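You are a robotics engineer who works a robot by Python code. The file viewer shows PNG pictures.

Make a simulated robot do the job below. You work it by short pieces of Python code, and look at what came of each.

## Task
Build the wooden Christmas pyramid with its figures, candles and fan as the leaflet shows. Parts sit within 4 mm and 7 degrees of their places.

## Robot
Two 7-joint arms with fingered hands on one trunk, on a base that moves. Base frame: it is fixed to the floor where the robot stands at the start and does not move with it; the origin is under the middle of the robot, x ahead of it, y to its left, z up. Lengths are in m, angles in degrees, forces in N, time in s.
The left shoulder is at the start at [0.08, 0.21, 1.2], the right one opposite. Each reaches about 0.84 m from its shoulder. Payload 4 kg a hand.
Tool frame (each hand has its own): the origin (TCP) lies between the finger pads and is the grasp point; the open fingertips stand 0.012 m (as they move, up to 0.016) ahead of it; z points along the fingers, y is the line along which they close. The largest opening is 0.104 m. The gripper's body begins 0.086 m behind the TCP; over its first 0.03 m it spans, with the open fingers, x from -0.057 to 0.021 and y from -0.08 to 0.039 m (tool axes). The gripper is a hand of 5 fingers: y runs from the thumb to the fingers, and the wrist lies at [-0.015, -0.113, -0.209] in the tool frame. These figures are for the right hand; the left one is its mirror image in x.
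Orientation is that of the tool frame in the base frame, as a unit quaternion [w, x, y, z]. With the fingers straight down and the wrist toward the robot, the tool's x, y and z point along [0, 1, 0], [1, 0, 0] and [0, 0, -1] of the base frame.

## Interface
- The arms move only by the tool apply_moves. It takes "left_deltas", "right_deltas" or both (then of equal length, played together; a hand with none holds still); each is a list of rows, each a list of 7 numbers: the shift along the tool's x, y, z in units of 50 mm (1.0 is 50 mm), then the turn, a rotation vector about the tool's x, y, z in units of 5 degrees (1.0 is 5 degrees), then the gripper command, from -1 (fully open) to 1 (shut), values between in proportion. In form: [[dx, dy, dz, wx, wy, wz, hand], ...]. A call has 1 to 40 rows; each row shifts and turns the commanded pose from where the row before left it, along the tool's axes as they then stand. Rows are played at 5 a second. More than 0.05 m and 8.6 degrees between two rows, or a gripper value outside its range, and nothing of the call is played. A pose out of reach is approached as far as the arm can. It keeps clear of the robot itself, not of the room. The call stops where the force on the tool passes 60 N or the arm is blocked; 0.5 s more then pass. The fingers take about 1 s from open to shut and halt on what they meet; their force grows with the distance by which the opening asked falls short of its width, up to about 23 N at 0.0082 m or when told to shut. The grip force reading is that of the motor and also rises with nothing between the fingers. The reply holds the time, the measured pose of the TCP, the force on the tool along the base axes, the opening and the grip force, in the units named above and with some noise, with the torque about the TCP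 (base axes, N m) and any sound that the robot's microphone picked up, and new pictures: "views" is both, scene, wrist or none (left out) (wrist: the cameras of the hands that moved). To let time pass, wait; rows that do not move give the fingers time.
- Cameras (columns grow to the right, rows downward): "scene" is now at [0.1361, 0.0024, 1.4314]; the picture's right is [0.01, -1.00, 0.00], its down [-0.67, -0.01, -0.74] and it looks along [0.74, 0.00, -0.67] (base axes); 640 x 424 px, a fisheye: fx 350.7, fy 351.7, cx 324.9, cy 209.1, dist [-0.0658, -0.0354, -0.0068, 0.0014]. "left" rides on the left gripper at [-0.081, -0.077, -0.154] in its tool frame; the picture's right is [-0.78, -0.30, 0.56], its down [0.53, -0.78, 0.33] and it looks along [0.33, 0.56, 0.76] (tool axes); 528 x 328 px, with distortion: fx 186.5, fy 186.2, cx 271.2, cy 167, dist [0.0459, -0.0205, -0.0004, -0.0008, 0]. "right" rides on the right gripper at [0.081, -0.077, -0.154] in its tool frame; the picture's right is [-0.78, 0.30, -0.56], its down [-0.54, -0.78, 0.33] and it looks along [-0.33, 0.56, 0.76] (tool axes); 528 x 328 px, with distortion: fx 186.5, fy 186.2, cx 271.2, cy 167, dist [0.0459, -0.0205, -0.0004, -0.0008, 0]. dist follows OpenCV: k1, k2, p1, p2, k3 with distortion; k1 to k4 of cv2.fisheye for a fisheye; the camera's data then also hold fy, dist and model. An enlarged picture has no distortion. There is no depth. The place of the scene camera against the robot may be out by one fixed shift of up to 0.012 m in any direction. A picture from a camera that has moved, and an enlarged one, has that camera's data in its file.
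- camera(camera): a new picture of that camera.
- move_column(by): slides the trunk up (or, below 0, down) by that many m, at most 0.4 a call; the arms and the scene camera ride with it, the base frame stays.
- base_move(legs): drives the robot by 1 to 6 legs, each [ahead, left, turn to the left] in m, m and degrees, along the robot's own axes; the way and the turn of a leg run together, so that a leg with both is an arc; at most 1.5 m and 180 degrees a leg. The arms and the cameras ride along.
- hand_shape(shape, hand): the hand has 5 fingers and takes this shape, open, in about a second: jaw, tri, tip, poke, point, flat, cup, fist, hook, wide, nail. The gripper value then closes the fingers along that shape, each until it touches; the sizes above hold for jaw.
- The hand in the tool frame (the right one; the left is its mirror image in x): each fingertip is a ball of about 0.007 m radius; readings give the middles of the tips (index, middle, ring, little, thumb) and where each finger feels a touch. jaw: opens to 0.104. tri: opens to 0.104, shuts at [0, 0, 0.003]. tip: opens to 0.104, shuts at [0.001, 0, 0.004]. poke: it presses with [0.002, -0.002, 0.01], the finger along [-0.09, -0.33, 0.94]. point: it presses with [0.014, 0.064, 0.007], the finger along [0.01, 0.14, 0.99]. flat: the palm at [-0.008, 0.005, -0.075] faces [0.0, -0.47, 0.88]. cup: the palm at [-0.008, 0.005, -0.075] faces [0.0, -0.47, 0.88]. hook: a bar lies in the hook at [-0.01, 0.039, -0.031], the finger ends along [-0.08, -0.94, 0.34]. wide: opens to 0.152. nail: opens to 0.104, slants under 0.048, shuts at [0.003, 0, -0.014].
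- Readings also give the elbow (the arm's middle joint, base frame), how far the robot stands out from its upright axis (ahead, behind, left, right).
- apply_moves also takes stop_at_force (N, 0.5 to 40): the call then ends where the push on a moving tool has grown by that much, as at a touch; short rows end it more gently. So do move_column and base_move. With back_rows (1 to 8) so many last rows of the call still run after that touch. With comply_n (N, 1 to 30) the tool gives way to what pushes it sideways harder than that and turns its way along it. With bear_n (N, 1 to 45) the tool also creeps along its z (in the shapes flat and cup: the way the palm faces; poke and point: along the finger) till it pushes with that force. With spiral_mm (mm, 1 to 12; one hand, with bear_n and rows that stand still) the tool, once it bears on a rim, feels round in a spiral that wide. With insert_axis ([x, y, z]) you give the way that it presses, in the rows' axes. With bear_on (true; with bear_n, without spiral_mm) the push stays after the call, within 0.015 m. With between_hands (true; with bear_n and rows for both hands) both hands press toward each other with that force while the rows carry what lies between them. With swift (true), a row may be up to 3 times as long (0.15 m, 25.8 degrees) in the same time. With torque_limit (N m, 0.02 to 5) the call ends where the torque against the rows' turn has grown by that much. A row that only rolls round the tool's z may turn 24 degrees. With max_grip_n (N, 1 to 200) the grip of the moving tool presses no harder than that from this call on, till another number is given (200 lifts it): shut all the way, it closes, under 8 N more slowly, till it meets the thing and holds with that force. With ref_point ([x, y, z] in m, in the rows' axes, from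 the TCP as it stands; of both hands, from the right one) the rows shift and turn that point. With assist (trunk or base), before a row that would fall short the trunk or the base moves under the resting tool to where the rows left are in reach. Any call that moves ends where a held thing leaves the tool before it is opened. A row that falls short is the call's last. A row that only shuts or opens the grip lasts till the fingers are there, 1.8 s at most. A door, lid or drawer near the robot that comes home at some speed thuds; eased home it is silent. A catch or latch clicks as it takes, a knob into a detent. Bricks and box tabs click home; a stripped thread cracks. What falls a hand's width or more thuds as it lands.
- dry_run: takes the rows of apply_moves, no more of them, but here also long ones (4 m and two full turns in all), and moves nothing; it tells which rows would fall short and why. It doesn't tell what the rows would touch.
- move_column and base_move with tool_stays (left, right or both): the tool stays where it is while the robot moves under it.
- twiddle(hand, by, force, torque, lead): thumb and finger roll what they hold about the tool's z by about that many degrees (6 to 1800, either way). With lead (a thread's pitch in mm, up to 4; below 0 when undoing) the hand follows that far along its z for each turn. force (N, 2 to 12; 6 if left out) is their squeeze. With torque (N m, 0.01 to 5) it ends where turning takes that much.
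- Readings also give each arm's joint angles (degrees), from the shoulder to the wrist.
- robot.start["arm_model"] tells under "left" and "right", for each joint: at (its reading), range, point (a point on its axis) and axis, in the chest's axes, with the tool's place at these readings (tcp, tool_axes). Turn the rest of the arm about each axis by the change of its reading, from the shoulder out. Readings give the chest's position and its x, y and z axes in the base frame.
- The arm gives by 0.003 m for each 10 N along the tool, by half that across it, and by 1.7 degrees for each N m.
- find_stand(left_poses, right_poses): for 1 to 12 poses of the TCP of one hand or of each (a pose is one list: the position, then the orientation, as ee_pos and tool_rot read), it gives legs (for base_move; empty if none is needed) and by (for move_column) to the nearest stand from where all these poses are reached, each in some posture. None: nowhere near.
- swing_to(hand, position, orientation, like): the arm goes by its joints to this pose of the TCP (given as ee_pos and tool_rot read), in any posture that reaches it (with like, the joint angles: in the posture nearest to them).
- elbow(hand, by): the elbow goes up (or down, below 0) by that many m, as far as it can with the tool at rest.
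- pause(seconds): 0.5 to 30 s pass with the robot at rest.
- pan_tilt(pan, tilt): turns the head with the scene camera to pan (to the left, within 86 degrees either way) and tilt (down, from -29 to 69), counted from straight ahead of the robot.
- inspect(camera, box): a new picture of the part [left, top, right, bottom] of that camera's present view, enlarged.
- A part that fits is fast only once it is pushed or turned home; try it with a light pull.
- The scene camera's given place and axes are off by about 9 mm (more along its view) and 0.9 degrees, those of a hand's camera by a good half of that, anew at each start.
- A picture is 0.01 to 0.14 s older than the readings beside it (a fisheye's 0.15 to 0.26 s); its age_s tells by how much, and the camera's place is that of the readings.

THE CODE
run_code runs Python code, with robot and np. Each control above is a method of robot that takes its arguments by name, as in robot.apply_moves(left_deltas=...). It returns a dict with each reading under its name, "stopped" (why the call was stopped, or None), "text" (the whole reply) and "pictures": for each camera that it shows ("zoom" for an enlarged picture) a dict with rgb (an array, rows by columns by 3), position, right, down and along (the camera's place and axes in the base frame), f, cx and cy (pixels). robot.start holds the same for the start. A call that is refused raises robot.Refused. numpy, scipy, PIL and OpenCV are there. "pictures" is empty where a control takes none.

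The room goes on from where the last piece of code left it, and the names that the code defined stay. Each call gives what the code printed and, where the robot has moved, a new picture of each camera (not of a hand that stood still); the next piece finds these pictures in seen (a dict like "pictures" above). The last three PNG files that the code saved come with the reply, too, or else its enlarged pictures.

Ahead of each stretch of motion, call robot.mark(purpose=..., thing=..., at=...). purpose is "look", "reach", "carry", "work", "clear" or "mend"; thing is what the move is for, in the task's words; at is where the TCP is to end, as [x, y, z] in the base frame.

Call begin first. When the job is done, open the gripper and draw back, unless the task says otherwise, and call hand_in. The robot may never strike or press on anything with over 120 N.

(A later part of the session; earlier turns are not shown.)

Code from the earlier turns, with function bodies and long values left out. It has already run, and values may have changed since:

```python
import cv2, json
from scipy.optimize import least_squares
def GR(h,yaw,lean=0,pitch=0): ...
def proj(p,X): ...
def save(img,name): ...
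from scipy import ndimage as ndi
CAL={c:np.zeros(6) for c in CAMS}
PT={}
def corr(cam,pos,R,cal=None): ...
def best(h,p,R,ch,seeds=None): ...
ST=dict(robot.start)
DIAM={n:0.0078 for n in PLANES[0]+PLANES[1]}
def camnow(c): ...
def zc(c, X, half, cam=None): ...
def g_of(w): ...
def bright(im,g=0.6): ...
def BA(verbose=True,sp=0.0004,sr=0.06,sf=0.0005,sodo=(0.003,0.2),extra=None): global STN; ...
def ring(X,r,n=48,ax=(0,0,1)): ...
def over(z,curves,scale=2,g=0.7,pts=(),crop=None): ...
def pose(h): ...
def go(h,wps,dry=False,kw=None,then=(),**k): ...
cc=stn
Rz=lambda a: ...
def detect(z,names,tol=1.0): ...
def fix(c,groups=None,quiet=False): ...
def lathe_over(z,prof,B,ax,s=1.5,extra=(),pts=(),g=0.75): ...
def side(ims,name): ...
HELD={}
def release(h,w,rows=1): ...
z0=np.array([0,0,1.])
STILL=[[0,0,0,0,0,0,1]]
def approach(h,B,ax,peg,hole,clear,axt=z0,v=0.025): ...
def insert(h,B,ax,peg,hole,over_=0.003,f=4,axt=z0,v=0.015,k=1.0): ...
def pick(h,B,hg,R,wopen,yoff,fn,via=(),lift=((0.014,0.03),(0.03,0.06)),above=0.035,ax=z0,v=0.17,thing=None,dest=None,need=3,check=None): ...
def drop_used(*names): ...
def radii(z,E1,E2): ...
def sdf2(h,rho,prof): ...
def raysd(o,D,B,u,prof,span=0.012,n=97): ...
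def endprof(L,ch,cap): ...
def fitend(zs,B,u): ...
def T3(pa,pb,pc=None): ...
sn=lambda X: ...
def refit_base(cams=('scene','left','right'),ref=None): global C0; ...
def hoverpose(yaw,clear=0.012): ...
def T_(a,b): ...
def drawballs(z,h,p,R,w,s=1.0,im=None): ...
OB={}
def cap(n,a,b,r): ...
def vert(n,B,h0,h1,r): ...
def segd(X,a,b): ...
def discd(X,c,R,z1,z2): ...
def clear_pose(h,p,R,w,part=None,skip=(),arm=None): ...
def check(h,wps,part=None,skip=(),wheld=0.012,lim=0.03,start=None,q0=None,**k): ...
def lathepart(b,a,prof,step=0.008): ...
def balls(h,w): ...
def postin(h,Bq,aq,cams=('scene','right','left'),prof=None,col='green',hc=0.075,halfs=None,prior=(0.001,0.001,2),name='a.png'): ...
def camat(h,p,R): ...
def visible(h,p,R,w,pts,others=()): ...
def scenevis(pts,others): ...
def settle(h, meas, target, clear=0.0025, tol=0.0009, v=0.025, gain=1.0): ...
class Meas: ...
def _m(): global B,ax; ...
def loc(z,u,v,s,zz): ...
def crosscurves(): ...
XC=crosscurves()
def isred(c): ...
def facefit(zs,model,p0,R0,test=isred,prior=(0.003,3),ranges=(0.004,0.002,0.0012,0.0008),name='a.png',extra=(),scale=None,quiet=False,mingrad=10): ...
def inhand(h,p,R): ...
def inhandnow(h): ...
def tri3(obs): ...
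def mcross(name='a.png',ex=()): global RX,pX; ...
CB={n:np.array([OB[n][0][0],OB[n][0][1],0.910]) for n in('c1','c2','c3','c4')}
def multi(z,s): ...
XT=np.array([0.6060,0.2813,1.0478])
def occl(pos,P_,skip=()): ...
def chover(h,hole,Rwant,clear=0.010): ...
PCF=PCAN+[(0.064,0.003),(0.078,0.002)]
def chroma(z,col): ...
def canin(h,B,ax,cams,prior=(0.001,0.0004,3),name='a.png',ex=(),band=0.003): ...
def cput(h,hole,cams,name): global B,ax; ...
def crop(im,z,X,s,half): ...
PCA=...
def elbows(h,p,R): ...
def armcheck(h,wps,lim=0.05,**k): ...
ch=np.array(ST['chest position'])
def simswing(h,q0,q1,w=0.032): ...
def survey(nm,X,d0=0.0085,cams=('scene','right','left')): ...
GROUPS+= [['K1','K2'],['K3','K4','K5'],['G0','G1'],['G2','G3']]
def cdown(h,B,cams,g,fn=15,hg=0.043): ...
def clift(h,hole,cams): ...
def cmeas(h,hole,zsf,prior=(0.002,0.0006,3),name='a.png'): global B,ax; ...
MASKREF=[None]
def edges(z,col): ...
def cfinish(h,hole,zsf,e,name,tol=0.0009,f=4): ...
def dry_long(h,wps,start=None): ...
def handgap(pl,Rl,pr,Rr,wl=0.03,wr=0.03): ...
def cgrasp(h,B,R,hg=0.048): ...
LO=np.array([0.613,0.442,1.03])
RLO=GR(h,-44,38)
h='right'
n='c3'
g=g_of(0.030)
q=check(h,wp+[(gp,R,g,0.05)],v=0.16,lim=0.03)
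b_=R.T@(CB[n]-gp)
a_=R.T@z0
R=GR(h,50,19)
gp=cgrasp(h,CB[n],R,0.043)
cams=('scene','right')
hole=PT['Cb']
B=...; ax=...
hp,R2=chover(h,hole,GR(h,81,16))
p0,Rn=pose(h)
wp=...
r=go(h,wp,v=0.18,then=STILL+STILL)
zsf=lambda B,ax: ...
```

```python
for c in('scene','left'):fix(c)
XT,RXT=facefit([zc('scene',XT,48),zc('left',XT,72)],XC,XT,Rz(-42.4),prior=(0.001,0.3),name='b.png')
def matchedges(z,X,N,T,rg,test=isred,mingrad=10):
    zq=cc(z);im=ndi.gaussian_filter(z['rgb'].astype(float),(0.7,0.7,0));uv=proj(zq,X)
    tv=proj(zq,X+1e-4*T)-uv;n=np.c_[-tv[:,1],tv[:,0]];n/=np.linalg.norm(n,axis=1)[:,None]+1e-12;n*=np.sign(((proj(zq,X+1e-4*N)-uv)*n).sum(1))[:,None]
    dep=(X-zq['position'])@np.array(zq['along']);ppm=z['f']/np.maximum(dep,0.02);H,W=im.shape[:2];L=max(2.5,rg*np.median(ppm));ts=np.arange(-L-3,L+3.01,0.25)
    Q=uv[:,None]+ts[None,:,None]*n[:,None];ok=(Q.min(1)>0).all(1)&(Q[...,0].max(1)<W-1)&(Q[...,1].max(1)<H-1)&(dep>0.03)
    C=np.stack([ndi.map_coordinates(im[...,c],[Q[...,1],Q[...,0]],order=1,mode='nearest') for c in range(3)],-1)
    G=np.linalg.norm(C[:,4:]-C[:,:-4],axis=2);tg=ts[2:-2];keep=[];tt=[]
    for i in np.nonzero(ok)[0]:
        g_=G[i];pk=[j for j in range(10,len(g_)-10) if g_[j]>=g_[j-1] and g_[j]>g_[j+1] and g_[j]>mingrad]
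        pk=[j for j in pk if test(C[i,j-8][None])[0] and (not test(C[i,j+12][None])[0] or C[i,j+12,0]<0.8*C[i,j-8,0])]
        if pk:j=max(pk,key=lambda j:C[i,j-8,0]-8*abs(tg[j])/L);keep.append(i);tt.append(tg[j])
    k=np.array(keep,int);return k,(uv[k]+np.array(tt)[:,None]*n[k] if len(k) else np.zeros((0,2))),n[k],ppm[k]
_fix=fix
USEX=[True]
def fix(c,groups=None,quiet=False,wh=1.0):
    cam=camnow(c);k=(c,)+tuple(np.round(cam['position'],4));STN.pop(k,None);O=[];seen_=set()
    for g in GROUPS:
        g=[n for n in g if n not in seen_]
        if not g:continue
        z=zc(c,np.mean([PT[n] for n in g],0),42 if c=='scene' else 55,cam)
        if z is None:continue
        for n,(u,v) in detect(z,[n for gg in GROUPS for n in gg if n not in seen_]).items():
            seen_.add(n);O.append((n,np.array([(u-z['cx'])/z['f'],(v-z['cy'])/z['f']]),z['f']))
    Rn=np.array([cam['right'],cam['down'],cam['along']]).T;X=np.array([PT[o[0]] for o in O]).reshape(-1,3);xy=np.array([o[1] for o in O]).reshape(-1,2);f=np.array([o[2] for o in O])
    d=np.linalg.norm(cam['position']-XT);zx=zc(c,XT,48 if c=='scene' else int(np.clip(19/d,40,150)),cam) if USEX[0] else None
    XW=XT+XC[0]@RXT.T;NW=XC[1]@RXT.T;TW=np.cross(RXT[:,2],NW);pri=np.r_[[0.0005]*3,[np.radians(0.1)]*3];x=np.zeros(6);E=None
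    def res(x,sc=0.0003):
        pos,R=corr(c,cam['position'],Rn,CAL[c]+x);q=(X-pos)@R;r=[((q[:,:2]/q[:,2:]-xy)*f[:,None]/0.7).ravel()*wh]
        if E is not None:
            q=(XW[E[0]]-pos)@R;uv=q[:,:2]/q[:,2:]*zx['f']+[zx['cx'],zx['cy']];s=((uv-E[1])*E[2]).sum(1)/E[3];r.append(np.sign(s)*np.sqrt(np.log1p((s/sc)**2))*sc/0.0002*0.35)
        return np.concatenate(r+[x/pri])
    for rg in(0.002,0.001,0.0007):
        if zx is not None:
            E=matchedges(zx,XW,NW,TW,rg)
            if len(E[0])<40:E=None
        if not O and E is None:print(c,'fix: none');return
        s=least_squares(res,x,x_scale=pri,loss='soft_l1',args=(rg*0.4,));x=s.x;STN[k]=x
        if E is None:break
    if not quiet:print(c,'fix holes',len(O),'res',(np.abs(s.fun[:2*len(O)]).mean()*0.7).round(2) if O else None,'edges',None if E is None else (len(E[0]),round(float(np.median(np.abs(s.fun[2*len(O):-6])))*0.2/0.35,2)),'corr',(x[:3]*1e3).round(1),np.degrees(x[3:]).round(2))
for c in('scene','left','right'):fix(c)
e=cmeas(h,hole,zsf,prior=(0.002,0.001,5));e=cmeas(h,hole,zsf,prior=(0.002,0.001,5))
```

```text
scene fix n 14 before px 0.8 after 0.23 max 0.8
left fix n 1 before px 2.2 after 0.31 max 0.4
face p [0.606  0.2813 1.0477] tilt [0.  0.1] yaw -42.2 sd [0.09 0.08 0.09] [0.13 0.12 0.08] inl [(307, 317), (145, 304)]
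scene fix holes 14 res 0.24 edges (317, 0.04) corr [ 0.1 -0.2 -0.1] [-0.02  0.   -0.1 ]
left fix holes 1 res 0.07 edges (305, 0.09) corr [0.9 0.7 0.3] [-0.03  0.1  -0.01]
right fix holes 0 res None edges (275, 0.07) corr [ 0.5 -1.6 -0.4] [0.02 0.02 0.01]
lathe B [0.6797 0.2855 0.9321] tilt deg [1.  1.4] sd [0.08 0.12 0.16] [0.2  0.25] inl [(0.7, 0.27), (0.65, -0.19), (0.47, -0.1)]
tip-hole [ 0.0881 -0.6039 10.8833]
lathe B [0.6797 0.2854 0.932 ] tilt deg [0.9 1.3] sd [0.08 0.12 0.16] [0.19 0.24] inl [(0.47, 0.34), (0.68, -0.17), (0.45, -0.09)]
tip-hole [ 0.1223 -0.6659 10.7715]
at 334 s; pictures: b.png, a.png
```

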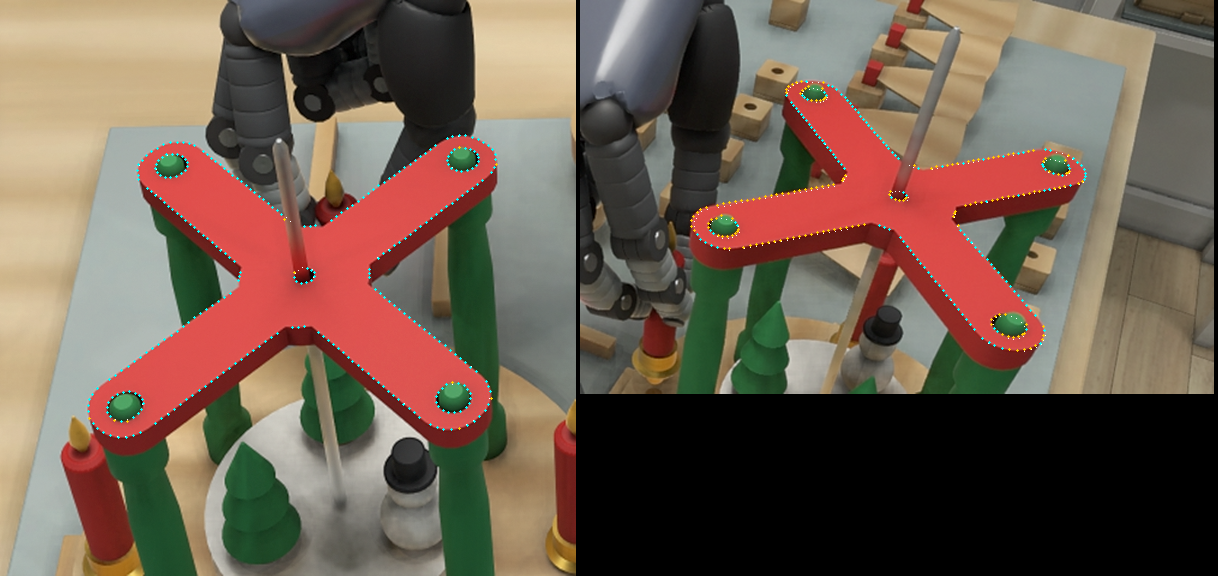

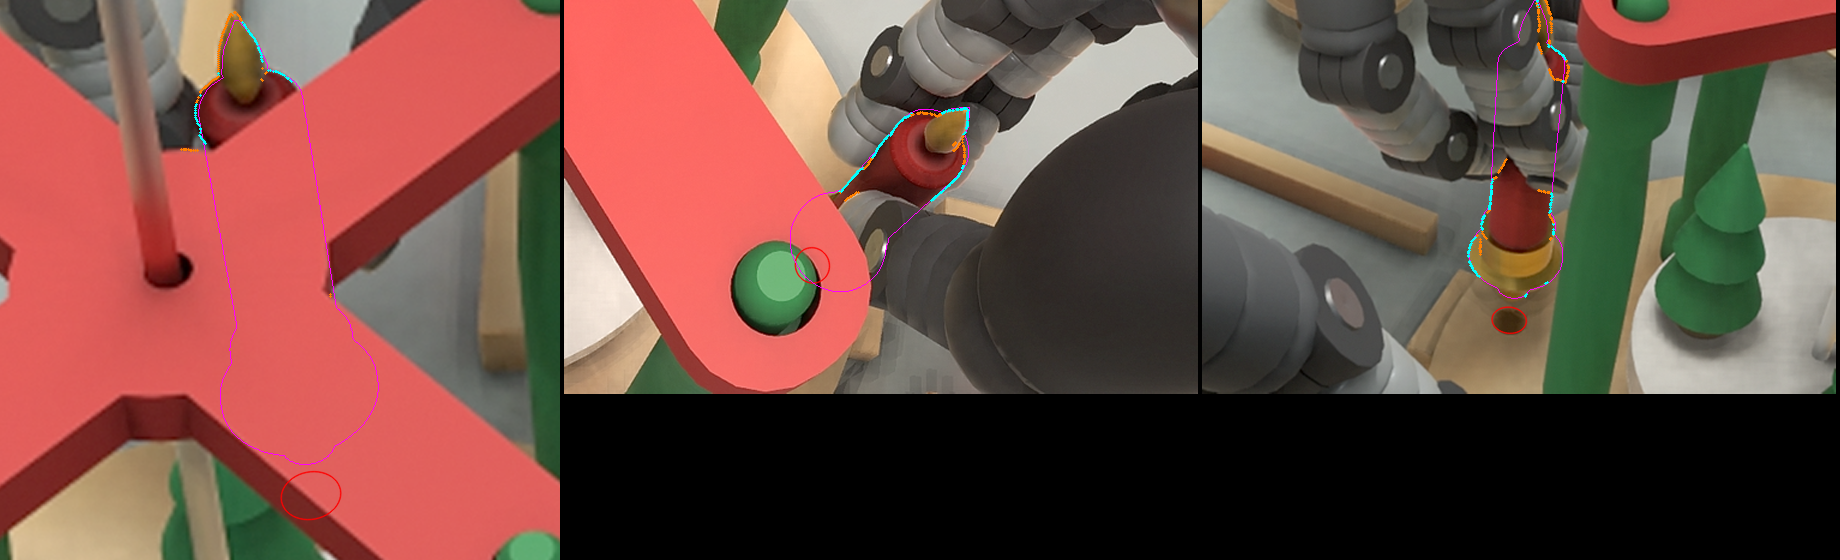

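```python
aim=hole+[0.0003,0,0]
p0,_=pose(h);go(h,[(p0-np.r_[(e[:2]-[0.0003,0]),e[2]-0.002],None,1,0.025)],blend=0,then=STILL+STILL);e=cmeas(h,hole,zsf,name='c.png')
zr_=zc('left',B+0.005*ax,24);save(lathe_over(zr_,PCA,B,ax,2.5,[ring(hole,0.00425)]),'b.png')
```

```text
>> left_mean force: [0.41, -0.34, -0.08]
  >> right_mean force: [0.13, 0.22, -0.03]
right est [0.6799 0.2854 0.9677] meas-pred mm [-0.8  1.1  0.2] deg [ 0.  -0.   0.1] F [-1.0, 0.8, -0.7] T [0.0, 0.01, 0.0] w 0.0032 gf 12.1 q [-10  69 -36  29  73 -83 -50] t 335.2
  touch [[0.0047, 0.0053, 0.0031], [-0.0052, 0.0075, 0.004], None, None, [-0.0008, -0.0051, 0.0035]] tips [[0.0081, 0.0065, 0.0048], [-0.0092, 0.0113, 0.0042], [-0.0003, -0.0097, 0.003]]
lathe B [0.6785 0.2871 0.9234] tilt deg [0.8 0.6] sd [0.09 0.12 0.17] [0.17 0.23] inl [(0.63, 0.15), (0.77, -0.03), (0.53, 0.01)]
tip-hole [-1.0909  1.1207  2.1767]
at 335 s; pictures: scene, right, c.png, b.png
```

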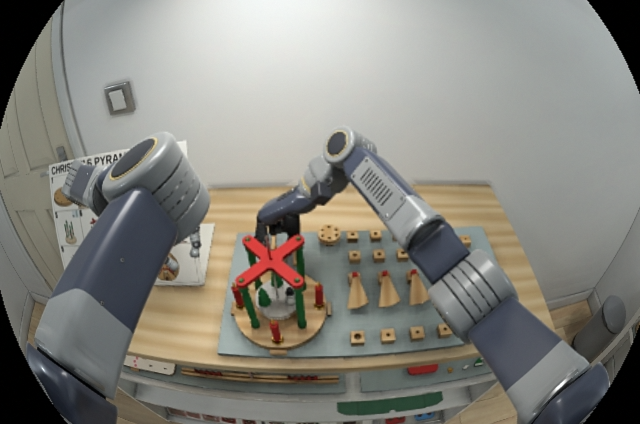

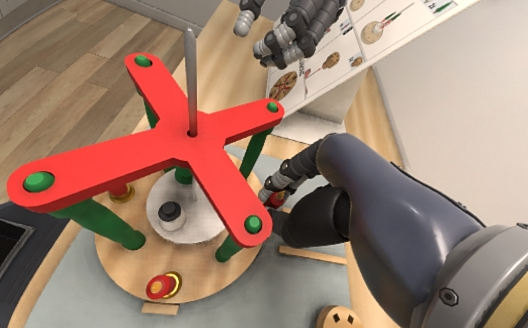

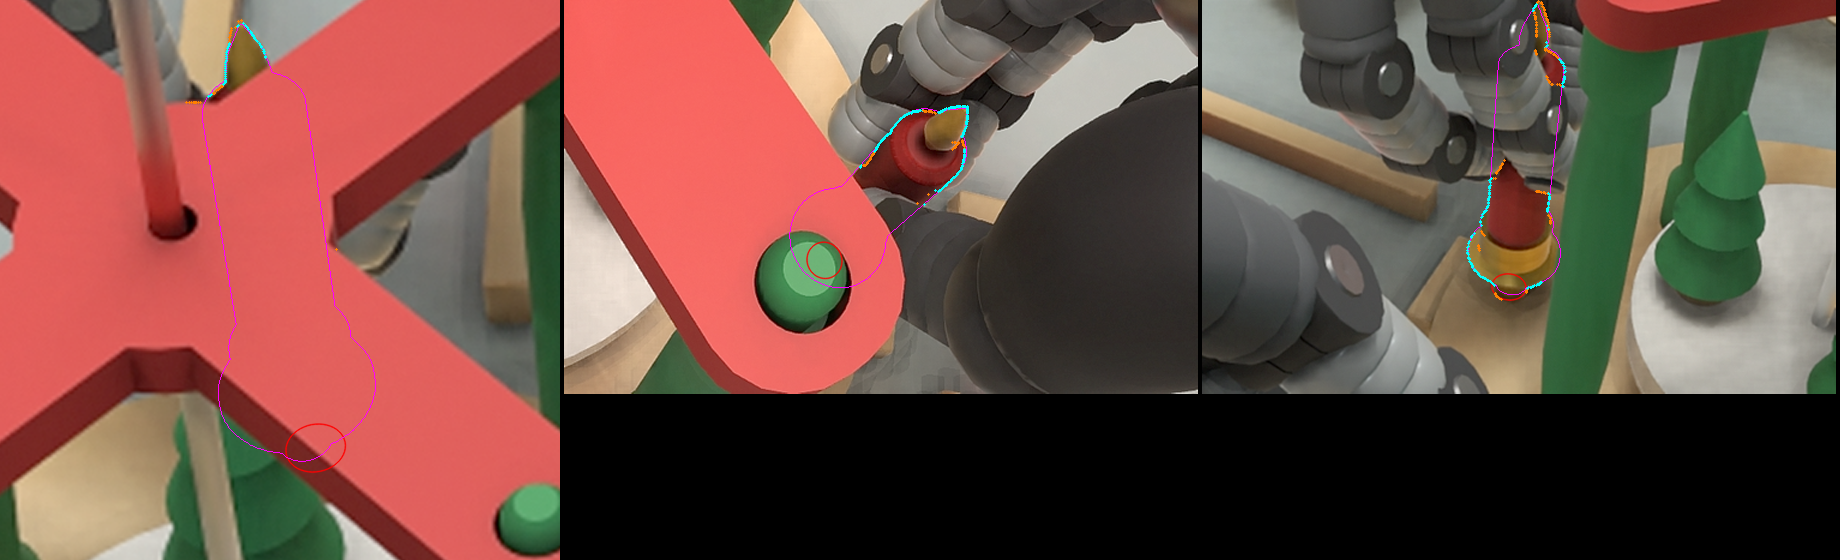

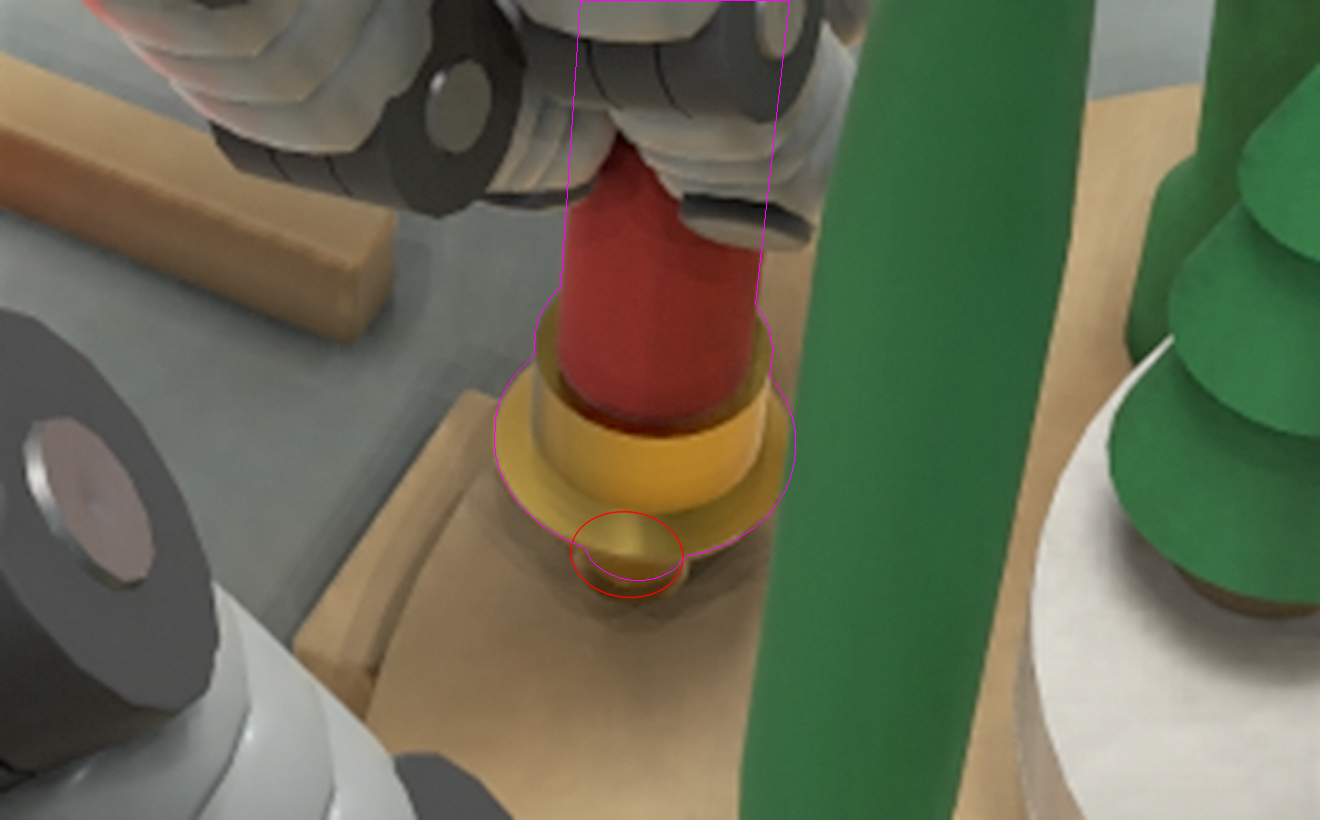

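```python
p0,_=pose(h);go(h,[(p0+[0.0013,-0.0011,-0.0008],None,1,0.012)],blend=0,then=STILL+STILL);e=cmeas(h,hole,zsf,name='c.png')
if np.linalg.norm(e[:2]-[0.0002,0])<0.0009:
    p0,_=pose(h);c=np.r_[-(e[:2]-[0.0002,0])*0.7,0]
    r=go(h,[(p0+c+[0,0,-0.0005],None,1,0.006),(p0+c+[0,0,-e[2]-0.003],None,1,0.012),(p0+c+[0,0,-e[2]-0.0145],None,1,0.016)],blend=0,kw=dict(stop_at_force=4))
    print('went',(pose(h)[0]-p0)*1e3);drop_used('Cb');e=cmeas(h,hole,zsf,prior=(0.002,0.001,3));print('B-hole',(B-hole)*1e3)
```

```text
>> left_mean force: [-0.18, 0.19, -0.02]
  >> right_mean force: [0.35, -0.1, -0.28]
right est [0.6811 0.2845 0.9665] meas-pred mm [-0.3  0.6 -0.9] deg [ 0.1 -0.   0. ] F [-0.3, 0.6, -0.2] T [0.0, 0.03, 0.02] w 0.0032 gf 12.7 q [-10  69 -36  28  73 -83 -51] t 336.1
  touch [[0.0055, 0.0052, 0.0034], [-0.0061, 0.0065, 0.0049], None, None, [-0.001, -0.0051, 0.0028]] tips [[0.0081, 0.0065, 0.0048], [-0.0092, 0.0113, 0.0042], [-0.0003, -0.0097, 0.003]]
lathe B [0.6803 0.2862 0.9226] tilt deg [0.6 0.4] sd [0.09 0.12 0.18] [0.18 0.24] inl [(0.83, 0.12), (0.74, -0.01), (0.52, -0.07)]
tip-hole [0.7642 0.2789 1.3241]
STOPPED: stopped in row 7 (right hand): the force on the tool changed by as much as was asked; the commanded pose now lies on the row's line, as far along as the tool got
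right est [0.6811 0.2841 0.9569] meas-pred mm [ 0.4 -0.2  6.2] deg [0. 0. 0.] F [0.8, 0.7, 1.5] T [0.04, -0.04, -0.02] w 0.0045 gf 11.7 q [-10  68 -35  28  73 -82 -52] t 338.1
  touch [[0.0056, 0.0047, 0.0015], [-0.0071, 0.0082, 0.0064], None, None, [-0.0008, -0.0043, 0.0025]] tips [[0.0093, 0.0056, 0.0032], [-0.0101, 0.0108, 0.0036], [-0.0008, -0.0092, 0.0029]]
went [-0.0392 -0.4067 -9.6201]
lathe B [0.6792 0.2851 0.9105] tilt deg [2.9 1.6] sd [0.12 0.2  0.22] [0.25 0.41] inl [(0.78, 0.04), (0.75, -0.0)]
tip-hole [ -0.7823  -1.0432 -10.7489]
B-hole [-0.2302 -0.7288  0.2328]
at 338 s; pictures: scene, right, c.png, a.png
```

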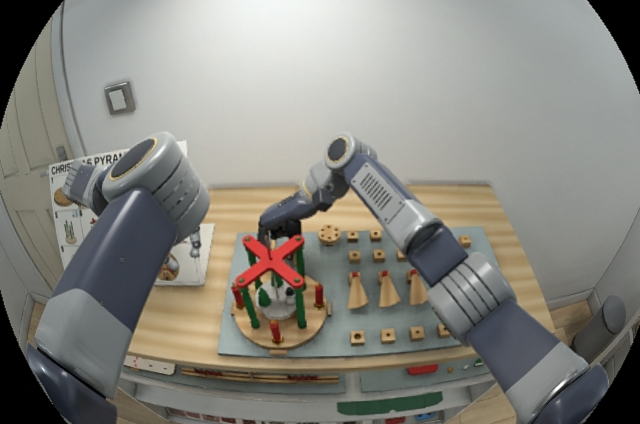

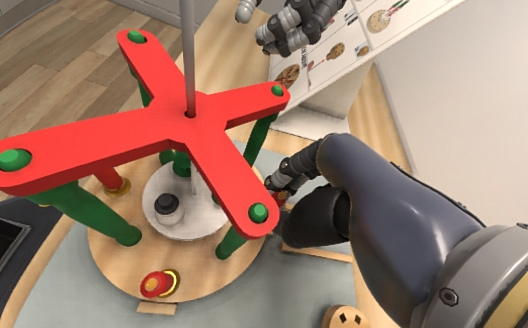

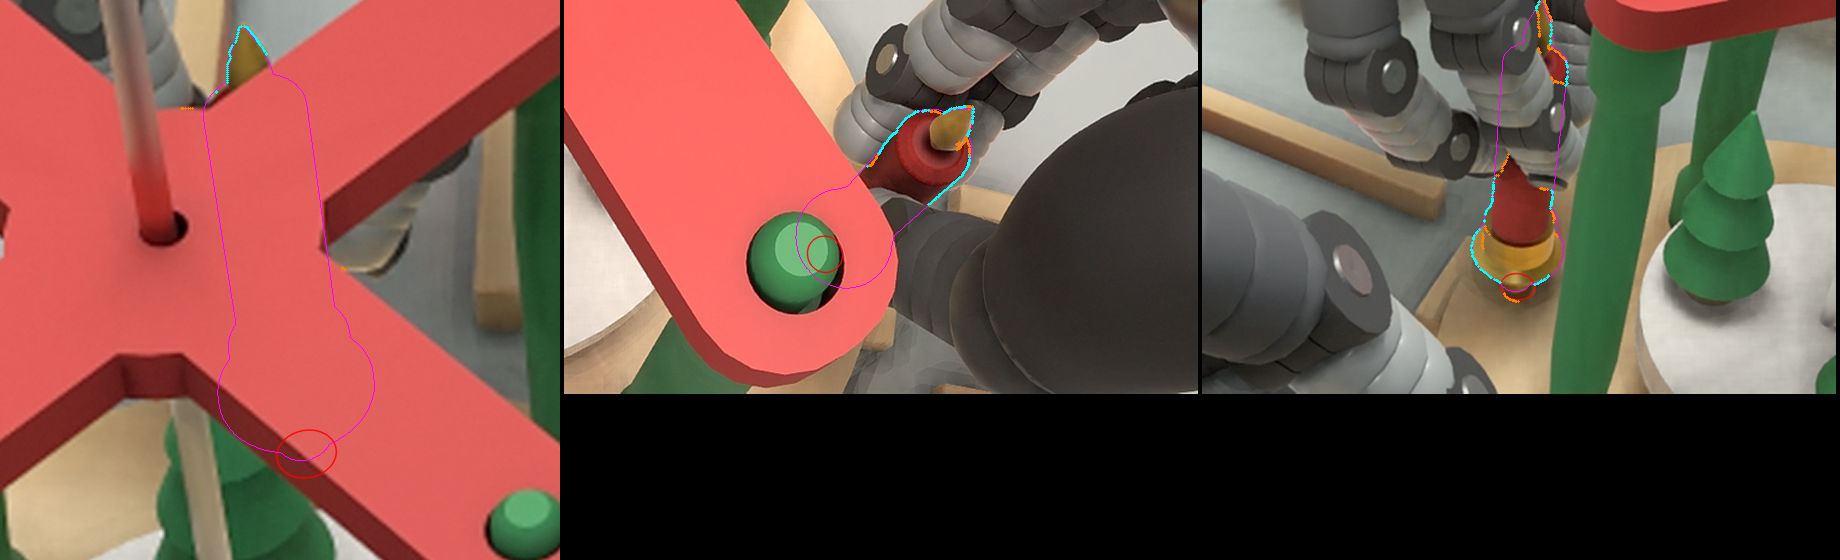

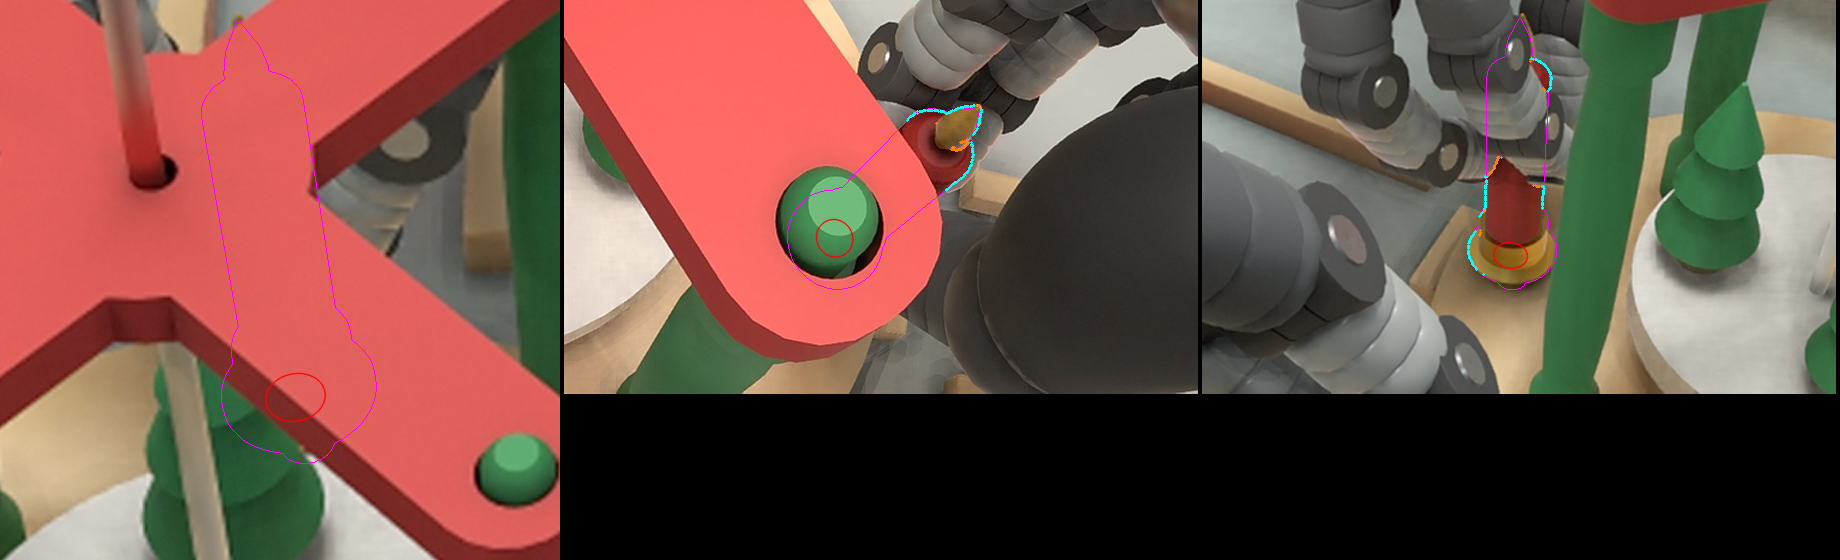

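```python
vert('Cb',PT['Cb'],0,0.07,0.0075);MASKREF[0]=None
H0=np.mean([PT[n] for n in('Hb','Hbr','Hfr','Hf','Hfl','Hbl')],0);print(H0)
z1=zc('scene',H0,10);z2=zc('left',H0,24);z3=zc('right',H0,40)
side([cv2.resize(bright(z1['rgb'],0.8),None,fx=1.2,fy=1.2),cv2.resize(bright(z2['rgb'],0.8),None,fx=2,fy=2)],'a.png')
z4=zc('scene',[0.64,0.11,0.915],10);save(cv2.resize(bright(z4['rgb'],0.8),None,fx=2,fy=2,interpolation=cv2.INTER_CUBIC),'b.png')
z5=zc('left',[0.665,0.05,0.915],30);save(cv2.resize(bright(z5['rgb'],0.8),None,fx=3,fy=3,interpolation=cv2.INTER_CUBIC),'c.png')
```

```text
[0.7874 0.1921 0.9239]
at 338 s; pictures: a.png, b.png, c.png
```

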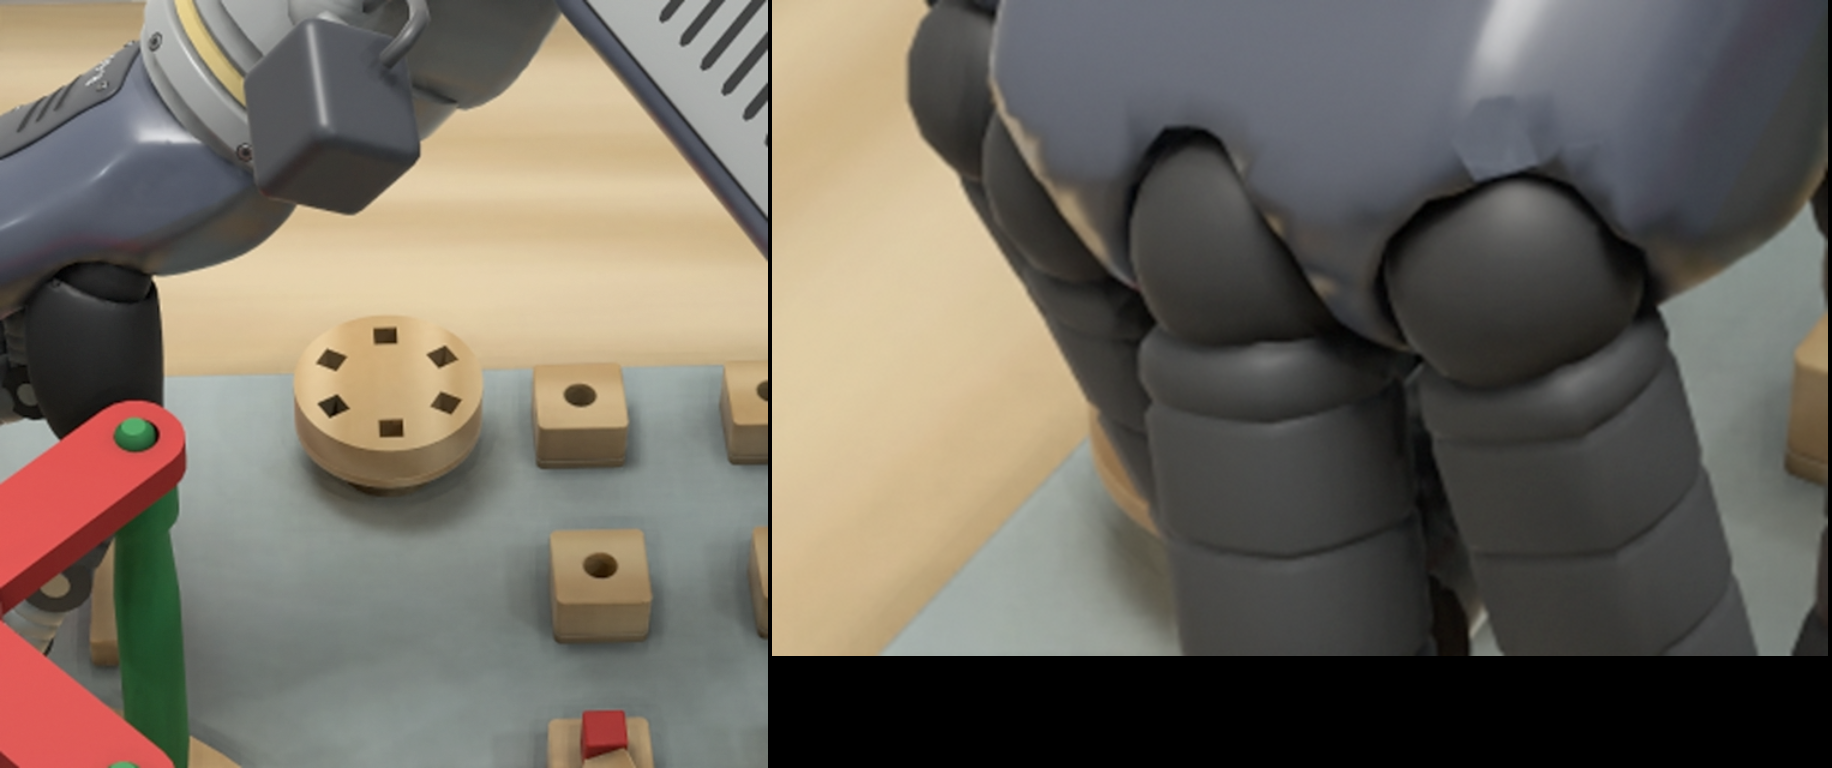

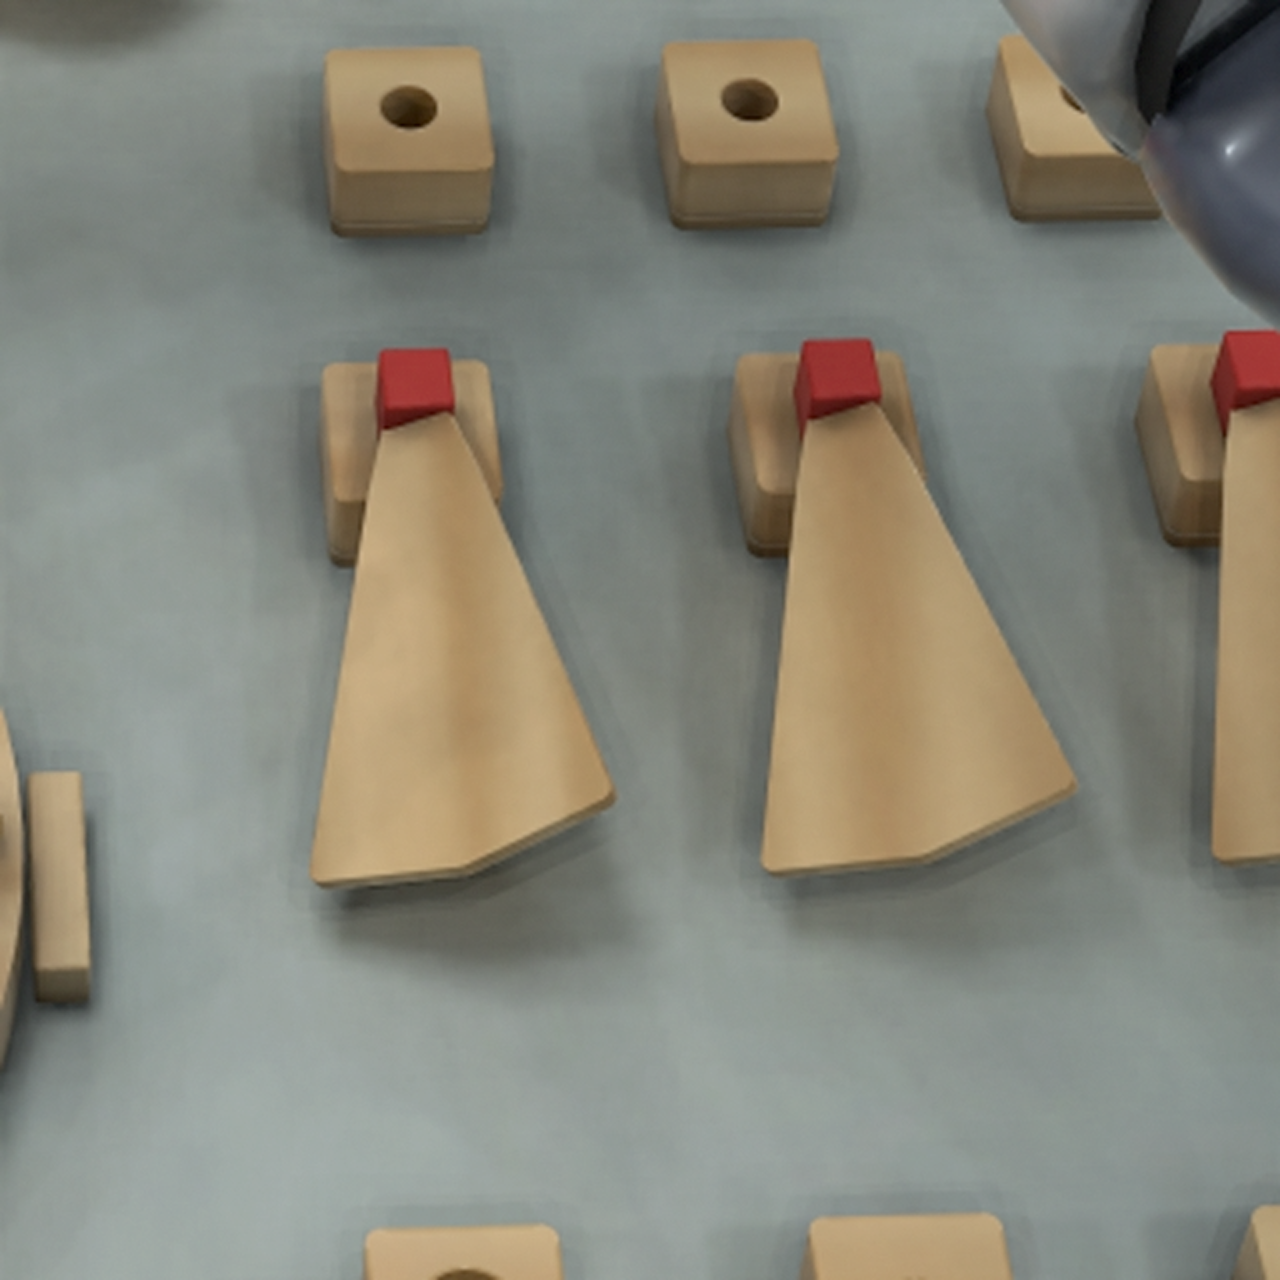

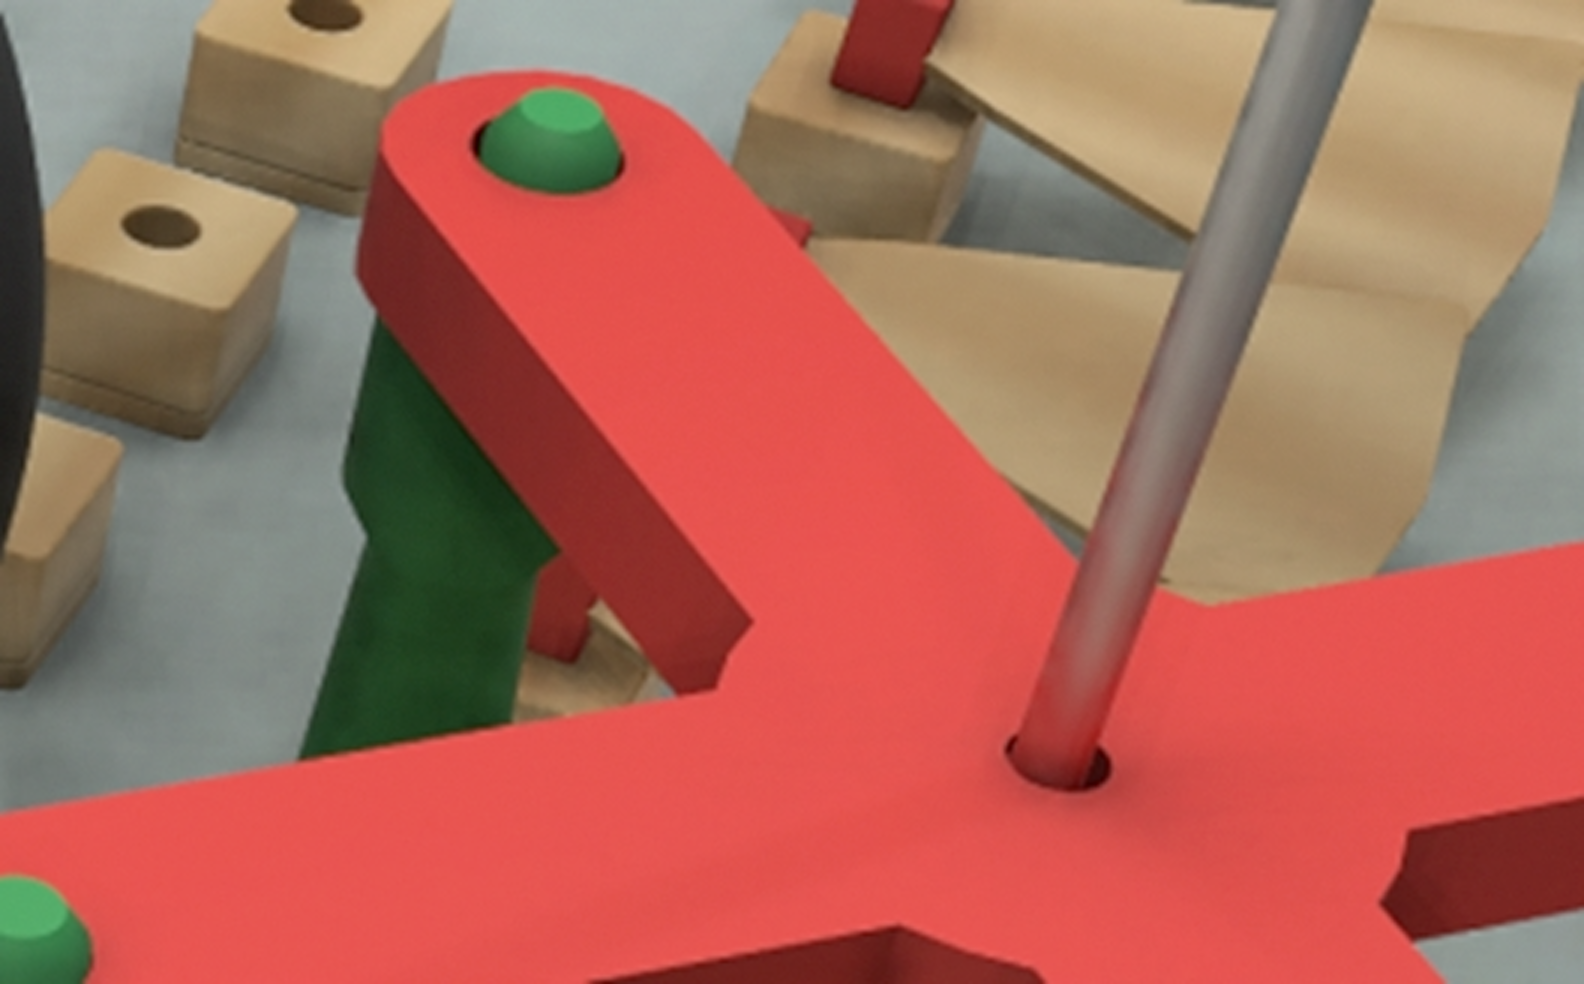

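```python
def hubcurves(Rr=0.025,rh=0.017,s=0.0032,rim=True,holes=range(6)):
    P=[];N=[]
    if rim:
        for a in np.radians(np.arange(0,360,5)):P.append([Rr*np.cos(a),Rr*np.sin(a),0]);N.append([np.cos(a),np.sin(a),0])
    for k in holes:
        Q=Rz(60*k)
        for t in(-0.0018,-0.0006,0.0006,0.0018):
            for p,n_ in(([rh+s,t,0],[-1,0,0]),([rh-s,t,0],[1,0,0]),([rh+t,s,0],[0,-1,0]),([rh+t,-s,0],[0,1,0])):P.append(Q@p);N.append(Q@np.array(n_,float))
    return np.array(P),np.array(N)
def iswood(c):return (c[:,0]>105)&(c[:,0]>1.08*c[:,1])&(c[:,0]<1.6*c[:,1])&(c[:,1]>1.12*c[:,2])
HC=hubcurves();aH=np.degrees(np.arctan2(*(PT['Hb']-PT['Hf'])[1::-1]));print(aH,[round(np.linalg.norm(PT[n]-H0)*1e3,2) for n in('Hb','Hbr','Hfr','Hf','Hfl','Hbl')])
fix('scene');fix('right');z1=zc('scene',H0,10)
pH,RH=facefit([z1],HC,H0,Rz(aH),test=iswood,prior=(0.0002,0.2),ranges=(0.0012,0.0008),name=None)
im=over(z1,[ring(H0,0.025),ring(H0-[0,0,0.014],0.025),ring(np.r_[H0[:2],0.8945],0.012),ring(np.r_[H0[:2],0.8945],0.008)],scale=5,g=0.6)
for u in (proj(cc(z1),H0+HC[0]@Rz(aH).T)+.5)*5-.5:cv2.circle(im,(int(u[0]),int(u[1])),1,(255,255,255),-1)
save(crop(im,z1,H0-[0,0,0.01],5,520),'a.png')
h='right';p0,Rn=pose(h);g1=g_of(0.028);g=g_of(0.066);R=GR(h,60,0);gp=H0+[0,0,-0.007+0.0035]
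wp=[(p0+[0.010,0,0.048],None,g1,0.1),([0.74,0.25,1.02],GR(h,70,8),g_of(0.05)),(gp+[0,0,0.055],R,g),(gp+[0,0,0.028],R,g,0.08)]
q=check(h,wp+[(gp,R,g,0.05)],g0=g1,v=0.18,lim=0.03);r=go(h,wp+[(gp,R,g,0.05)],dry=True,g0=g1,v=0.18)
for yaw in(68,93,110,128):
    Rr=GR(h,yaw,0);al=np.radians(yaw+90);pr=np.array([0.606+0.017*np.cos(al),0.2813+0.017*np.sin(al),1.135]);print(yaw,dry_long(h,wp+[(gp+[0,0,0.2],R),(pr,Rr)])[:150],best(h,pr,Rr,ch,[ST['right_joint angles']]))
    scenevis(dict(root=pr-[0,0,-0.002],hubc=np.array([0.606,0.2813,1.11]),tip=pr+0.07*Rr[:,0]),[(h,pr,Rr,0.01)])
    C2,r2=balls(h,0.01);print('  left elbow gap',((np.linalg.norm(pr+C2@Rr.T-np.array(ST['left_elbow']),axis=1)-r2).min()-0.06).round(3))
```

```text
3.2511295708797303 [np.float64(16.97), np.float64(16.99), np.float64(17.0), np.float64(16.95), np.float64(16.96), np.float64(16.96)]
scene fix holes 13 res 0.25 edges (317, 0.04) corr [ 0.1 -0.4 -0.1] [-0.03  0.01 -0.1 ]
right fix holes 0 res None edges (240, 0.07) corr [-0.8 -0.4  1.9] [-0.07 -0.   -0.04]
face p [0.7875 0.1921 0.924 ] tilt [0. 0.] yaw 3.3 sd [0.16 0.11 0.16] [0.19 0.19 0.19] inl [(132, 135)]
  clear mm (row,ball): {'Cb': (6, 2, 0), 'hub': (7, 12, 16), 'mat': (15, 13, 0), 'Pbr': (15, 1, 18), 'Pbl': (20, 1, 1), 'arm0': (22, 1, 21), 'platter': (27, 1, 16)} q end [ -2.  65. -40.  30.  61. -62. -46.]
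13 rows: every row is in reach
68 every row is in reach (np.float64(20.370987535534283), array([ -3.4681,  70.3381, -40.6913,  82.1432,  58.0984, -94.629 ,  -3.7518]), array([ 0.4779, -0.0239,  1.1368]))
  scene {'root': 5, 'hubc': -7, 'tip': 51}
  left elbow gap 0.041
93 every row is in reach (np.float64(16.478889485840767), array([ -4.4769,  72.3631, -37.0809,  71.3946,  71.1977, -98.5211, -31.4797]), array([ 0.4813, -0.0178,  1.1459]))
  scene {'root': 6, 'hubc': 0, 'tip': 58}
  left elbow gap 0.043
110 every row is in reach (np.float64(10.838664901799902), array([  -6.8942,   75.4356,  -35.6426,   61.3038,   77.5017, -104.1613,  -49.8742]), array([ 0.4857, -0.005 ,  1.1609]))
  scene {'root': 7, 'hubc': 3, 'tip': 58}
  left elbow gap 0.045
128 every row is in reach (np.float64(3.5050045837581365), array([ -10.6984,   80.0766,  -35.5263,   48.5323,   81.2469, -111.495 ,  -69.472 ]), array([0.4898, 0.0151, 1.1844]))
  scene {'root': 8, 'hubc': -2, 'tip': 58}
  left elbow gap 0.051
at 338 s; pictures: scene, a.png
```

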